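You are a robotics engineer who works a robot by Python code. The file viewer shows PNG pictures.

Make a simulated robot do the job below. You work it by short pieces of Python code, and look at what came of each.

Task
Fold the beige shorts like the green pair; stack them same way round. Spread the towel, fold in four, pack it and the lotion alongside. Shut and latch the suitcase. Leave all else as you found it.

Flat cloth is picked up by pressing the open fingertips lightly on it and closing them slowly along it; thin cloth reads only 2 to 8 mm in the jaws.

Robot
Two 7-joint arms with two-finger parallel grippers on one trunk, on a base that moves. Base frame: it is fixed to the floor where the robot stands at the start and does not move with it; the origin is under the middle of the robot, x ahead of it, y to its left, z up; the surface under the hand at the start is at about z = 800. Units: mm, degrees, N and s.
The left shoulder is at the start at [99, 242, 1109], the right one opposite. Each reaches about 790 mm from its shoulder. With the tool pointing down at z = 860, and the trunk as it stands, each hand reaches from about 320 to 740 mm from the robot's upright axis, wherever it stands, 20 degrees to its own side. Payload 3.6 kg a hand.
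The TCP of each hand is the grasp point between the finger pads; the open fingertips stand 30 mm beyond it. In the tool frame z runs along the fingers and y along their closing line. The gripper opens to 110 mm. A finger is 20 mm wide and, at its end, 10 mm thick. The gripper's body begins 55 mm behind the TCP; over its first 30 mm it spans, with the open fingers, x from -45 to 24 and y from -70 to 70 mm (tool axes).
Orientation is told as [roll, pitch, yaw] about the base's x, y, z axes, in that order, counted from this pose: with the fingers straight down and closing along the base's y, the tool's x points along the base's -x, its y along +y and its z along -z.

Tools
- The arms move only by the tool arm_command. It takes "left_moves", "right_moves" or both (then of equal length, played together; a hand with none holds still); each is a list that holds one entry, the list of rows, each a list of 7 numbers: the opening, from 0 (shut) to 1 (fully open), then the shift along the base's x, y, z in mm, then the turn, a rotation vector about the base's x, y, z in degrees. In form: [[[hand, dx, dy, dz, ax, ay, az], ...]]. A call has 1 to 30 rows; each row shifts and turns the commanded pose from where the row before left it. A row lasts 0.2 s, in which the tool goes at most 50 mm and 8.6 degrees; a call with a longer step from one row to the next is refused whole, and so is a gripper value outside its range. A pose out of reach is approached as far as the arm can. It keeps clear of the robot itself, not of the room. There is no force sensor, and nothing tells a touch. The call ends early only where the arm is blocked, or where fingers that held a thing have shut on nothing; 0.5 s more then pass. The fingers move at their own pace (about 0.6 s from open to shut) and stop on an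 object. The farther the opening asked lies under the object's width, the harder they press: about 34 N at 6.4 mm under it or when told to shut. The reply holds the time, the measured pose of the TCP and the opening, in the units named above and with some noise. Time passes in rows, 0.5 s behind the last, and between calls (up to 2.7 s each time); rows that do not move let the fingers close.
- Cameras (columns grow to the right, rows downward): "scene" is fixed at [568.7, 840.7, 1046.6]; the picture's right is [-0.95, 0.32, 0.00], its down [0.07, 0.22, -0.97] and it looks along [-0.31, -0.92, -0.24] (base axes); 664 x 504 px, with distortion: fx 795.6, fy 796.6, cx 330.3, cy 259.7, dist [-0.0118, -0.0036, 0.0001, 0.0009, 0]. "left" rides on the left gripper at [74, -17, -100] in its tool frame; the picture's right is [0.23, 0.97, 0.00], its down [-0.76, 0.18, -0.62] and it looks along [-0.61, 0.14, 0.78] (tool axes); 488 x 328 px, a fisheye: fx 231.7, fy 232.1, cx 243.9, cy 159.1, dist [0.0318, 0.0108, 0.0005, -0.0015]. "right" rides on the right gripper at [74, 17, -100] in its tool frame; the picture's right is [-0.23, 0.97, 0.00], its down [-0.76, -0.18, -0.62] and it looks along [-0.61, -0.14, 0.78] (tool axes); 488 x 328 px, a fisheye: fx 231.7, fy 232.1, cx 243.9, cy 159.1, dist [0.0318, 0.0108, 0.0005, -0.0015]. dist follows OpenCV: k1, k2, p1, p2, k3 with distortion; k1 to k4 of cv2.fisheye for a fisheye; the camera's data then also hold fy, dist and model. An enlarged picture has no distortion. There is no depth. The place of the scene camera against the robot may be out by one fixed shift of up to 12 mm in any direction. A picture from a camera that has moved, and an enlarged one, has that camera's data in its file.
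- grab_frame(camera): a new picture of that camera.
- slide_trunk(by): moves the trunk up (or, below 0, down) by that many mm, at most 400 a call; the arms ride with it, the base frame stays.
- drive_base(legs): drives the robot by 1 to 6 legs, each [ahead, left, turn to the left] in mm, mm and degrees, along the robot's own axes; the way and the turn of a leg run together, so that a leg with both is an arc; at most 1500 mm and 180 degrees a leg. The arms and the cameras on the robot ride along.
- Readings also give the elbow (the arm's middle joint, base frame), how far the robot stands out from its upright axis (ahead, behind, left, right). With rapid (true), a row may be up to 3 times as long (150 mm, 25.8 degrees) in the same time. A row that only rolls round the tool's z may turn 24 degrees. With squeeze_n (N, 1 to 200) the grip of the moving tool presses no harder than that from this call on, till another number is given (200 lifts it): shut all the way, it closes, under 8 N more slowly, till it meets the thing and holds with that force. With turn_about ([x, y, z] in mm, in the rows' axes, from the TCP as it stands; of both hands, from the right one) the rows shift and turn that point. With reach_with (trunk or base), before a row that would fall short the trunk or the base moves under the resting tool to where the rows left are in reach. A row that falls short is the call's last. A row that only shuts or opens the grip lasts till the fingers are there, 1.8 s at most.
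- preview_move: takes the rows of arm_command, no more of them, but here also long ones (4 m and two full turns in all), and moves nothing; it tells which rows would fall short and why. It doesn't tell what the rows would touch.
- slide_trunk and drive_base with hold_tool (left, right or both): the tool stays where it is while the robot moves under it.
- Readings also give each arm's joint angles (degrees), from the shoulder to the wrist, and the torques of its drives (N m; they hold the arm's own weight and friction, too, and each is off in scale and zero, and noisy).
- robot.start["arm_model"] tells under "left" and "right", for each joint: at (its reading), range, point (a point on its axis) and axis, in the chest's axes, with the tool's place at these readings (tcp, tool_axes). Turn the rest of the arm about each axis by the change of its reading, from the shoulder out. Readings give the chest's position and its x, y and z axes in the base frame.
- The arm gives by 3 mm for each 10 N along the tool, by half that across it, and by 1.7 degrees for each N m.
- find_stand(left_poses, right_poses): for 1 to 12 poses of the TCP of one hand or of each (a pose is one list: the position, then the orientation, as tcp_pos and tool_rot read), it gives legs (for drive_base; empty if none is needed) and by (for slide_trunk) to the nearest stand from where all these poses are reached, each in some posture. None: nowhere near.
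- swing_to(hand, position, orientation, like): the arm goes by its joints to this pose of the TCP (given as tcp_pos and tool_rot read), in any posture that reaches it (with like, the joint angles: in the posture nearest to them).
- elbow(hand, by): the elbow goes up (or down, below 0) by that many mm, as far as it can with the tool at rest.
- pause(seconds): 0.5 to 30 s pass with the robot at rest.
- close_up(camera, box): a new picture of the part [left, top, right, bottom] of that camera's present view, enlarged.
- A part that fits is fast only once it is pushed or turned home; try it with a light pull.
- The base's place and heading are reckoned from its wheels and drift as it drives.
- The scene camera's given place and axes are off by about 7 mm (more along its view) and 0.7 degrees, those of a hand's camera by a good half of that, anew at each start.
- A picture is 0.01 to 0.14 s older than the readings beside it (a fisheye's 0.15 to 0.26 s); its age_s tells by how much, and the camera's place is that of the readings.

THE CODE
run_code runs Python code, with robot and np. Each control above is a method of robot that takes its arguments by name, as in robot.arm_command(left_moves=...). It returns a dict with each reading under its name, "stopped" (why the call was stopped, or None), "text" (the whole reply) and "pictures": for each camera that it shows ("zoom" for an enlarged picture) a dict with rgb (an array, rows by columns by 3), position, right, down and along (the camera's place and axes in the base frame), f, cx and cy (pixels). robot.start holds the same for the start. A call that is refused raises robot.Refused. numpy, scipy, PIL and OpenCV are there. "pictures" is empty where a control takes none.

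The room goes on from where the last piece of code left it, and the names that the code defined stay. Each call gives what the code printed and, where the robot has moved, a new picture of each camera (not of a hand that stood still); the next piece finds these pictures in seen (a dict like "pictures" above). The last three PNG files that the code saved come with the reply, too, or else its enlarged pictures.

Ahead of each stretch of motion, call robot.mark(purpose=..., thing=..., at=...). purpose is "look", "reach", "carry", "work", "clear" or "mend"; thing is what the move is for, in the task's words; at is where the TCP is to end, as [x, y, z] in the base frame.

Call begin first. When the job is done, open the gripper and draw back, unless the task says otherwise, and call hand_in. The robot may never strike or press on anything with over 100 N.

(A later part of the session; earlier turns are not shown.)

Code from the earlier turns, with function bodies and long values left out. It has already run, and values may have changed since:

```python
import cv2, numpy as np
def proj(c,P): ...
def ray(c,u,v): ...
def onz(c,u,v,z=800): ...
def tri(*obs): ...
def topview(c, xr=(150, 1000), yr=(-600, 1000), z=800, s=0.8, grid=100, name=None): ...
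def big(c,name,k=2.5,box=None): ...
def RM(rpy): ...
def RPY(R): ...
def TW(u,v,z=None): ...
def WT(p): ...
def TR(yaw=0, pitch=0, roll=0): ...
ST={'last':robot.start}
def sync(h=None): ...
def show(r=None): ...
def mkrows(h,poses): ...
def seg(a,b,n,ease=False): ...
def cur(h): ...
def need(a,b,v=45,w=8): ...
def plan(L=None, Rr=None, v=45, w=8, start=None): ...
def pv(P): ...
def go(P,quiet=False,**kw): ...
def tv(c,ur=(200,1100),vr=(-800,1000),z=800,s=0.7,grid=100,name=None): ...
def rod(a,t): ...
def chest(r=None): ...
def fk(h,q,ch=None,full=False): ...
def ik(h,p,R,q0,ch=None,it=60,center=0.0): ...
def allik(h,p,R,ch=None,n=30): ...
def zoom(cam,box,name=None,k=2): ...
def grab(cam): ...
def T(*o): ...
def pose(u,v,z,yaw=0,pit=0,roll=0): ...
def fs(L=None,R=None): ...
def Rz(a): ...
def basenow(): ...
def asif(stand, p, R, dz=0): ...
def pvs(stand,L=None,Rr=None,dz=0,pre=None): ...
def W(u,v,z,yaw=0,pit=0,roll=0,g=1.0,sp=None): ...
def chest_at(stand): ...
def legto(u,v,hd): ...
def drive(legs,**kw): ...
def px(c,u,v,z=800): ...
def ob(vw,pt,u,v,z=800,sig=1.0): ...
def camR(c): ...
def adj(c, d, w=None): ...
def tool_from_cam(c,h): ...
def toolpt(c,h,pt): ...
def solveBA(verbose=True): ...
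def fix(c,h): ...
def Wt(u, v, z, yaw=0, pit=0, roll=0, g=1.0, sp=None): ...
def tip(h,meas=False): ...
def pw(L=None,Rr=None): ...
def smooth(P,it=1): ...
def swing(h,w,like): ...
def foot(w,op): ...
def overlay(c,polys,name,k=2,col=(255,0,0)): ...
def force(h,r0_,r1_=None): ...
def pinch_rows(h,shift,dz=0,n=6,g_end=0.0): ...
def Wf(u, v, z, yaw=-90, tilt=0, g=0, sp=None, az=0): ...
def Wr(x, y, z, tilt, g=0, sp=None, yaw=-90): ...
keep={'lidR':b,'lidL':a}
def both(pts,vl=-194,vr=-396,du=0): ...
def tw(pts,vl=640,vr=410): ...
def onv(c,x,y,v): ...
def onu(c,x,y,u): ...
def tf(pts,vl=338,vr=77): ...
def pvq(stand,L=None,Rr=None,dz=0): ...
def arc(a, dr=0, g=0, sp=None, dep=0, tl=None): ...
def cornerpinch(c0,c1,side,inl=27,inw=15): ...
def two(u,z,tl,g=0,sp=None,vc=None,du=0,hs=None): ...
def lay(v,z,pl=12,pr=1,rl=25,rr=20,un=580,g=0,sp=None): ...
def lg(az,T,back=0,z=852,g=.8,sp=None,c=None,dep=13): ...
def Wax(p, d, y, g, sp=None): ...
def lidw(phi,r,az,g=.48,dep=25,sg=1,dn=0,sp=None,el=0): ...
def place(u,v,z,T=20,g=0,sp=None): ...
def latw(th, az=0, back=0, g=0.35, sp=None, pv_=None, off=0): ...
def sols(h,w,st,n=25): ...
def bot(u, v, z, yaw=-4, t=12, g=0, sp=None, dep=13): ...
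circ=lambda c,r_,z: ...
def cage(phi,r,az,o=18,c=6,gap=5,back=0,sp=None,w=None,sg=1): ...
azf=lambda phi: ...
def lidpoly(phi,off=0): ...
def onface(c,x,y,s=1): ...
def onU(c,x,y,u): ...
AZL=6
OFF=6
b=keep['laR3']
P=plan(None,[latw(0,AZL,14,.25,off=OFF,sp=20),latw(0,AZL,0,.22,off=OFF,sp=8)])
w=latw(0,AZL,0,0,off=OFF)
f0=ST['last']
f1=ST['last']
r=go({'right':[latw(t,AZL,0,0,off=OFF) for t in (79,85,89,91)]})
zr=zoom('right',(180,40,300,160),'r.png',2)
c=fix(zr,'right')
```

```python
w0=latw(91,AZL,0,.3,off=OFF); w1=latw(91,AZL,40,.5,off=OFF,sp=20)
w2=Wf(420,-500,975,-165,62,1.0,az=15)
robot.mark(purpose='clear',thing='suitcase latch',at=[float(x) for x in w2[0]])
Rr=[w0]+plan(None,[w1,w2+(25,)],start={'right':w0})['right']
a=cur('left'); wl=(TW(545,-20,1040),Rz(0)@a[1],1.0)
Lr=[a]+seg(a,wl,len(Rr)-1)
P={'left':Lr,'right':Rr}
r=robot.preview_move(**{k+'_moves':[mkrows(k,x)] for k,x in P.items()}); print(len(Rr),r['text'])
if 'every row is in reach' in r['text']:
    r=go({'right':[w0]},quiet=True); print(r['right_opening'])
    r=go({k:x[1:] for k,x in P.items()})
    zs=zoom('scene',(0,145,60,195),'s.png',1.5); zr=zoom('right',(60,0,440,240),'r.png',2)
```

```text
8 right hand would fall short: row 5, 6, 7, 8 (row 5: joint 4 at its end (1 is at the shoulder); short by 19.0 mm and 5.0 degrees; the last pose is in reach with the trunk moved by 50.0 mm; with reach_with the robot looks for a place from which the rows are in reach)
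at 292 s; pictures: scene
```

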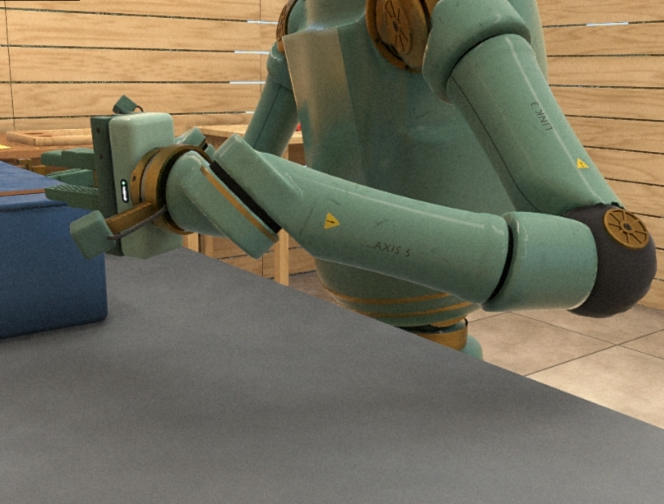

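```python
w0=latw(91,AZL,0,.3,off=OFF); w1=latw(91,AZL,38,.5,off=OFF,sp=20)
ok=False
for w2 in (Wf(425,-560,945,-160,80,1.0,az=20),Wf(430,-590,940,-160,82,1.0,az=20),Wf(435,-620,930,-165,84,1.0,az=15)):
    Rr=plan(None,[w1,w2+(28,)],start={'right':w0})['right']
    P={'left':seg(cur('left'),wl,len(Rr)),'right':Rr}
    r=robot.preview_move(**{k+'_moves':[mkrows(k,x)] for k,x in P.items()}); print(len(Rr),r['text'][:160])
    if 'every row is in reach' in r['text']: ok=True; break
if ok:
    robot.mark(purpose='clear',thing='suitcase latch',at=[float(x) for x in w2[0]])
    r=go({'right':[w0]},quiet=True); print(r['right_opening'])
    r=go(P)
    zs=zoom('scene',(0,145,60,195),'s.png',1.5); zr=zoom('right',(20,0,400,240),'r.png',2)
```

```text
7 every row is in reach
32.7
t 294.5 stopped None base [92.0, -182.7, -0.2] trunk [-225.0, 538.0]
  left uvz [ 544.8  -20.8 1040.4] rpy(table) [  89.8   -4.5 -160.1] open 110.1 cmd [ 545.  -20. 1040.] q [ -15.   52.   41.  124.  148.  -56. -129.] elb [225.4 253.8 940.9]
  right uvz [ 397.5 -572.2  950.8] rpy(table) [  -0.5   80.  -160.5] open 109.5 cmd [ 397.2 -570.1  950.2] q [ 20.  79. -32. 136. -13. -14. -93.] elb [ -34.1 -762.8 1039. ]
at 294 s; pictures: scene, right, left, s.png, r.png
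```

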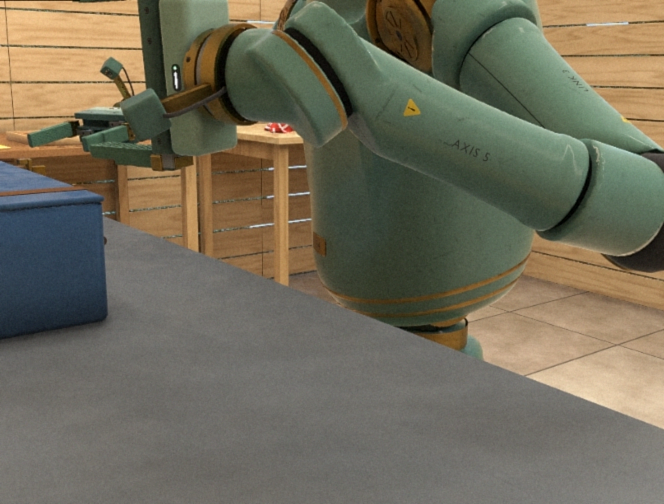

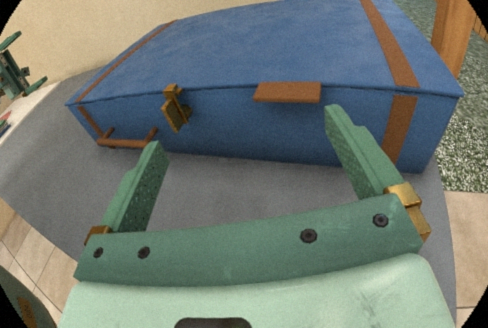

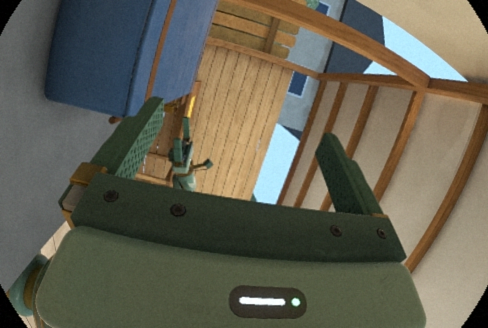

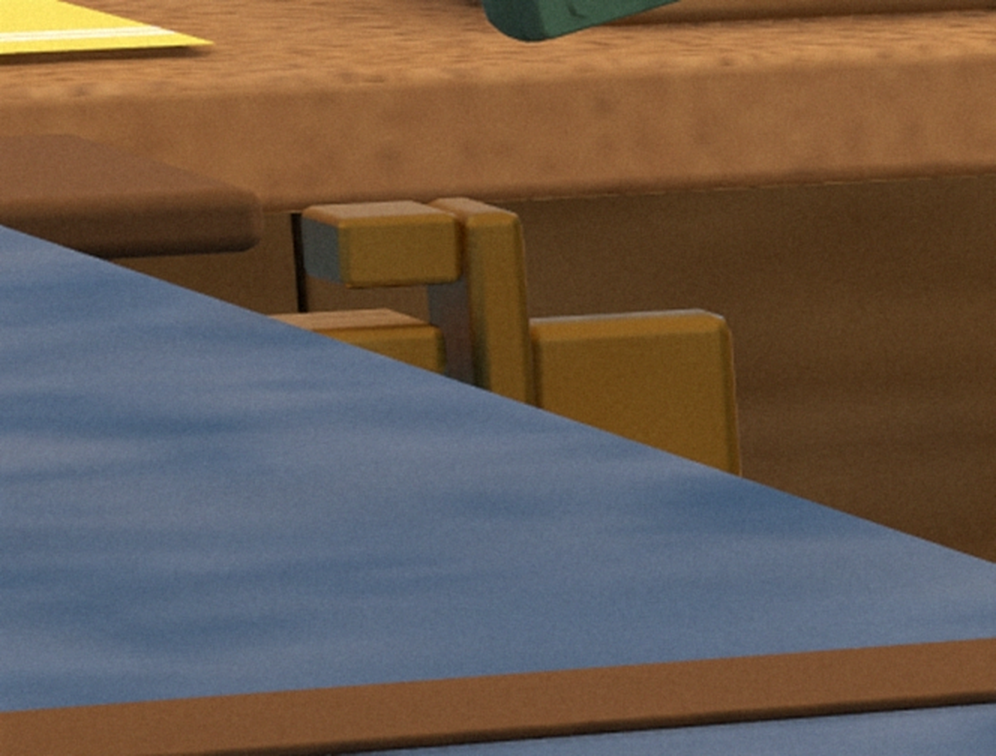

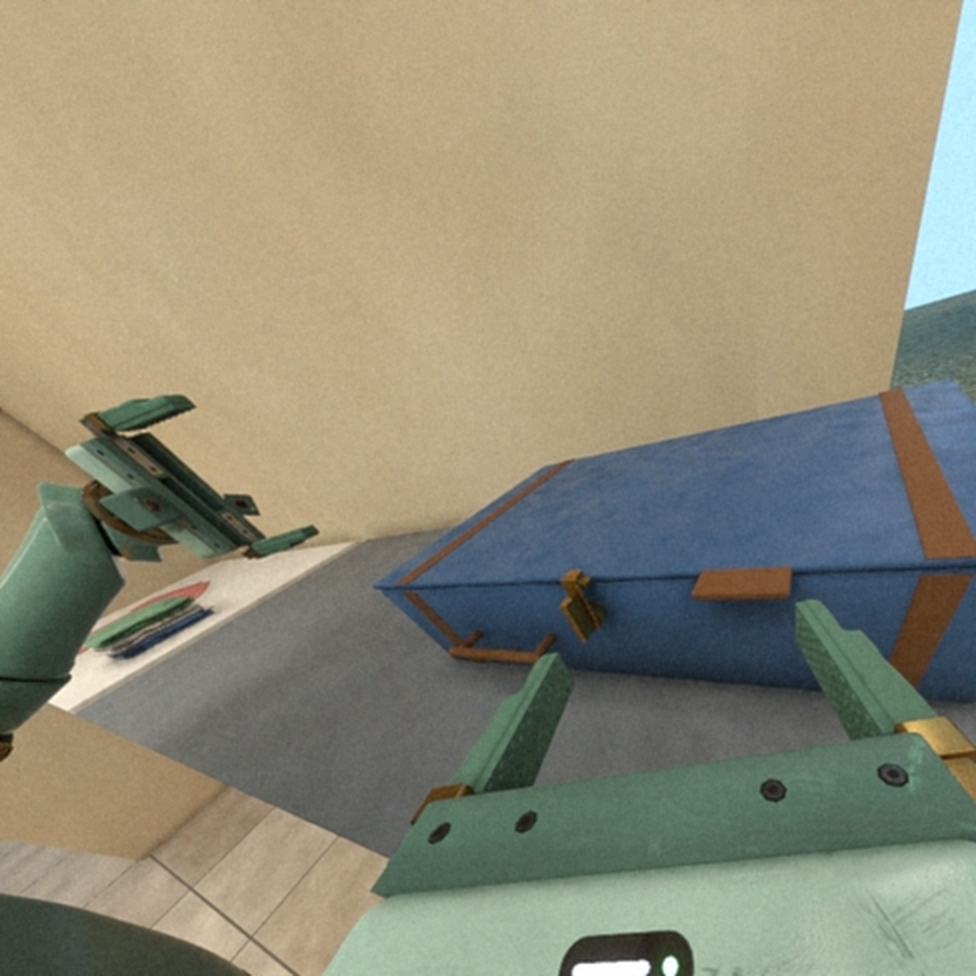

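```python
z=zoom('right',(145,70,215,140),'r.png',2); c=fix(z,'right')
zs=zoom('scene',(0,145,60,195),'s.png',1.5)
```

```text
at 294 s; pictures: r.png, s.png
```

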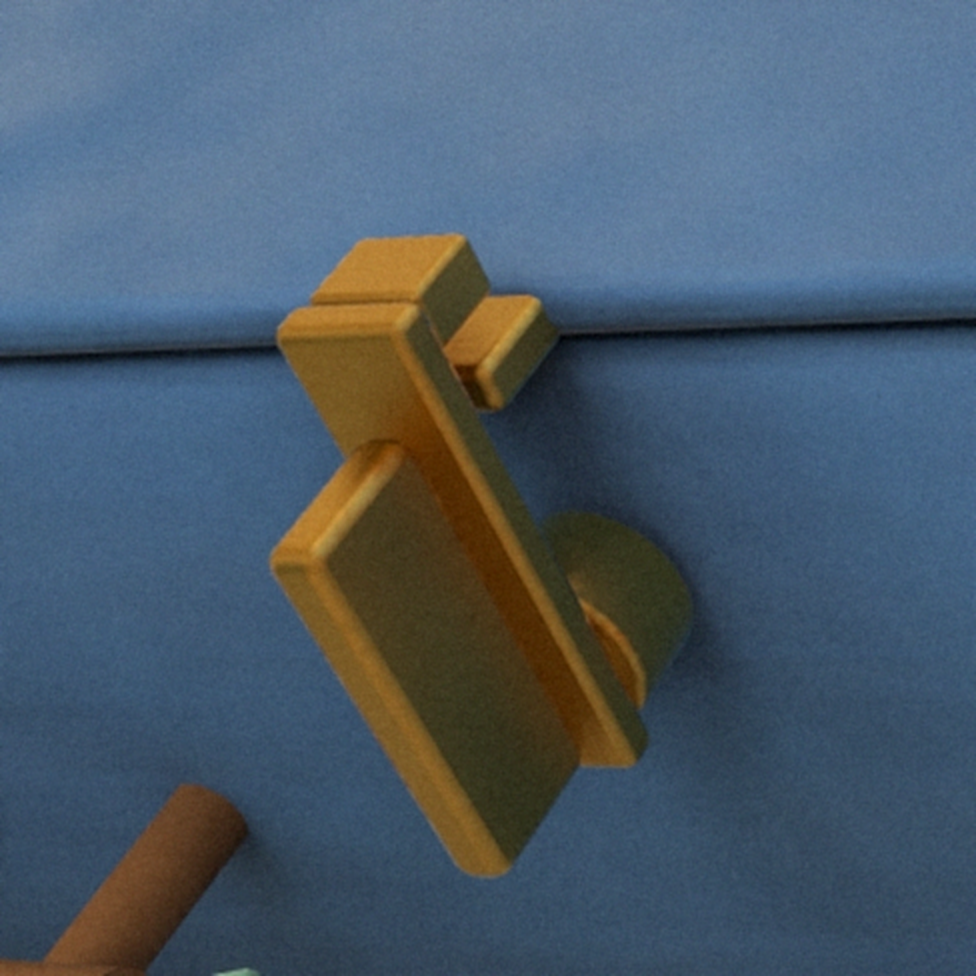

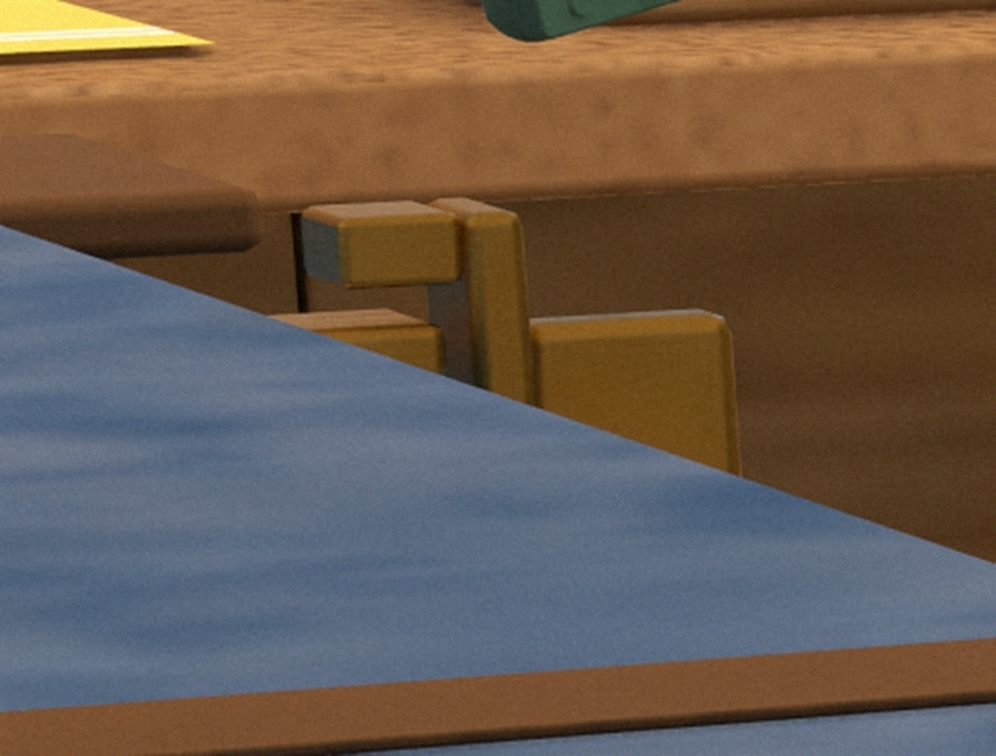

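Request:
hand_in()

```text
Handed in.
```

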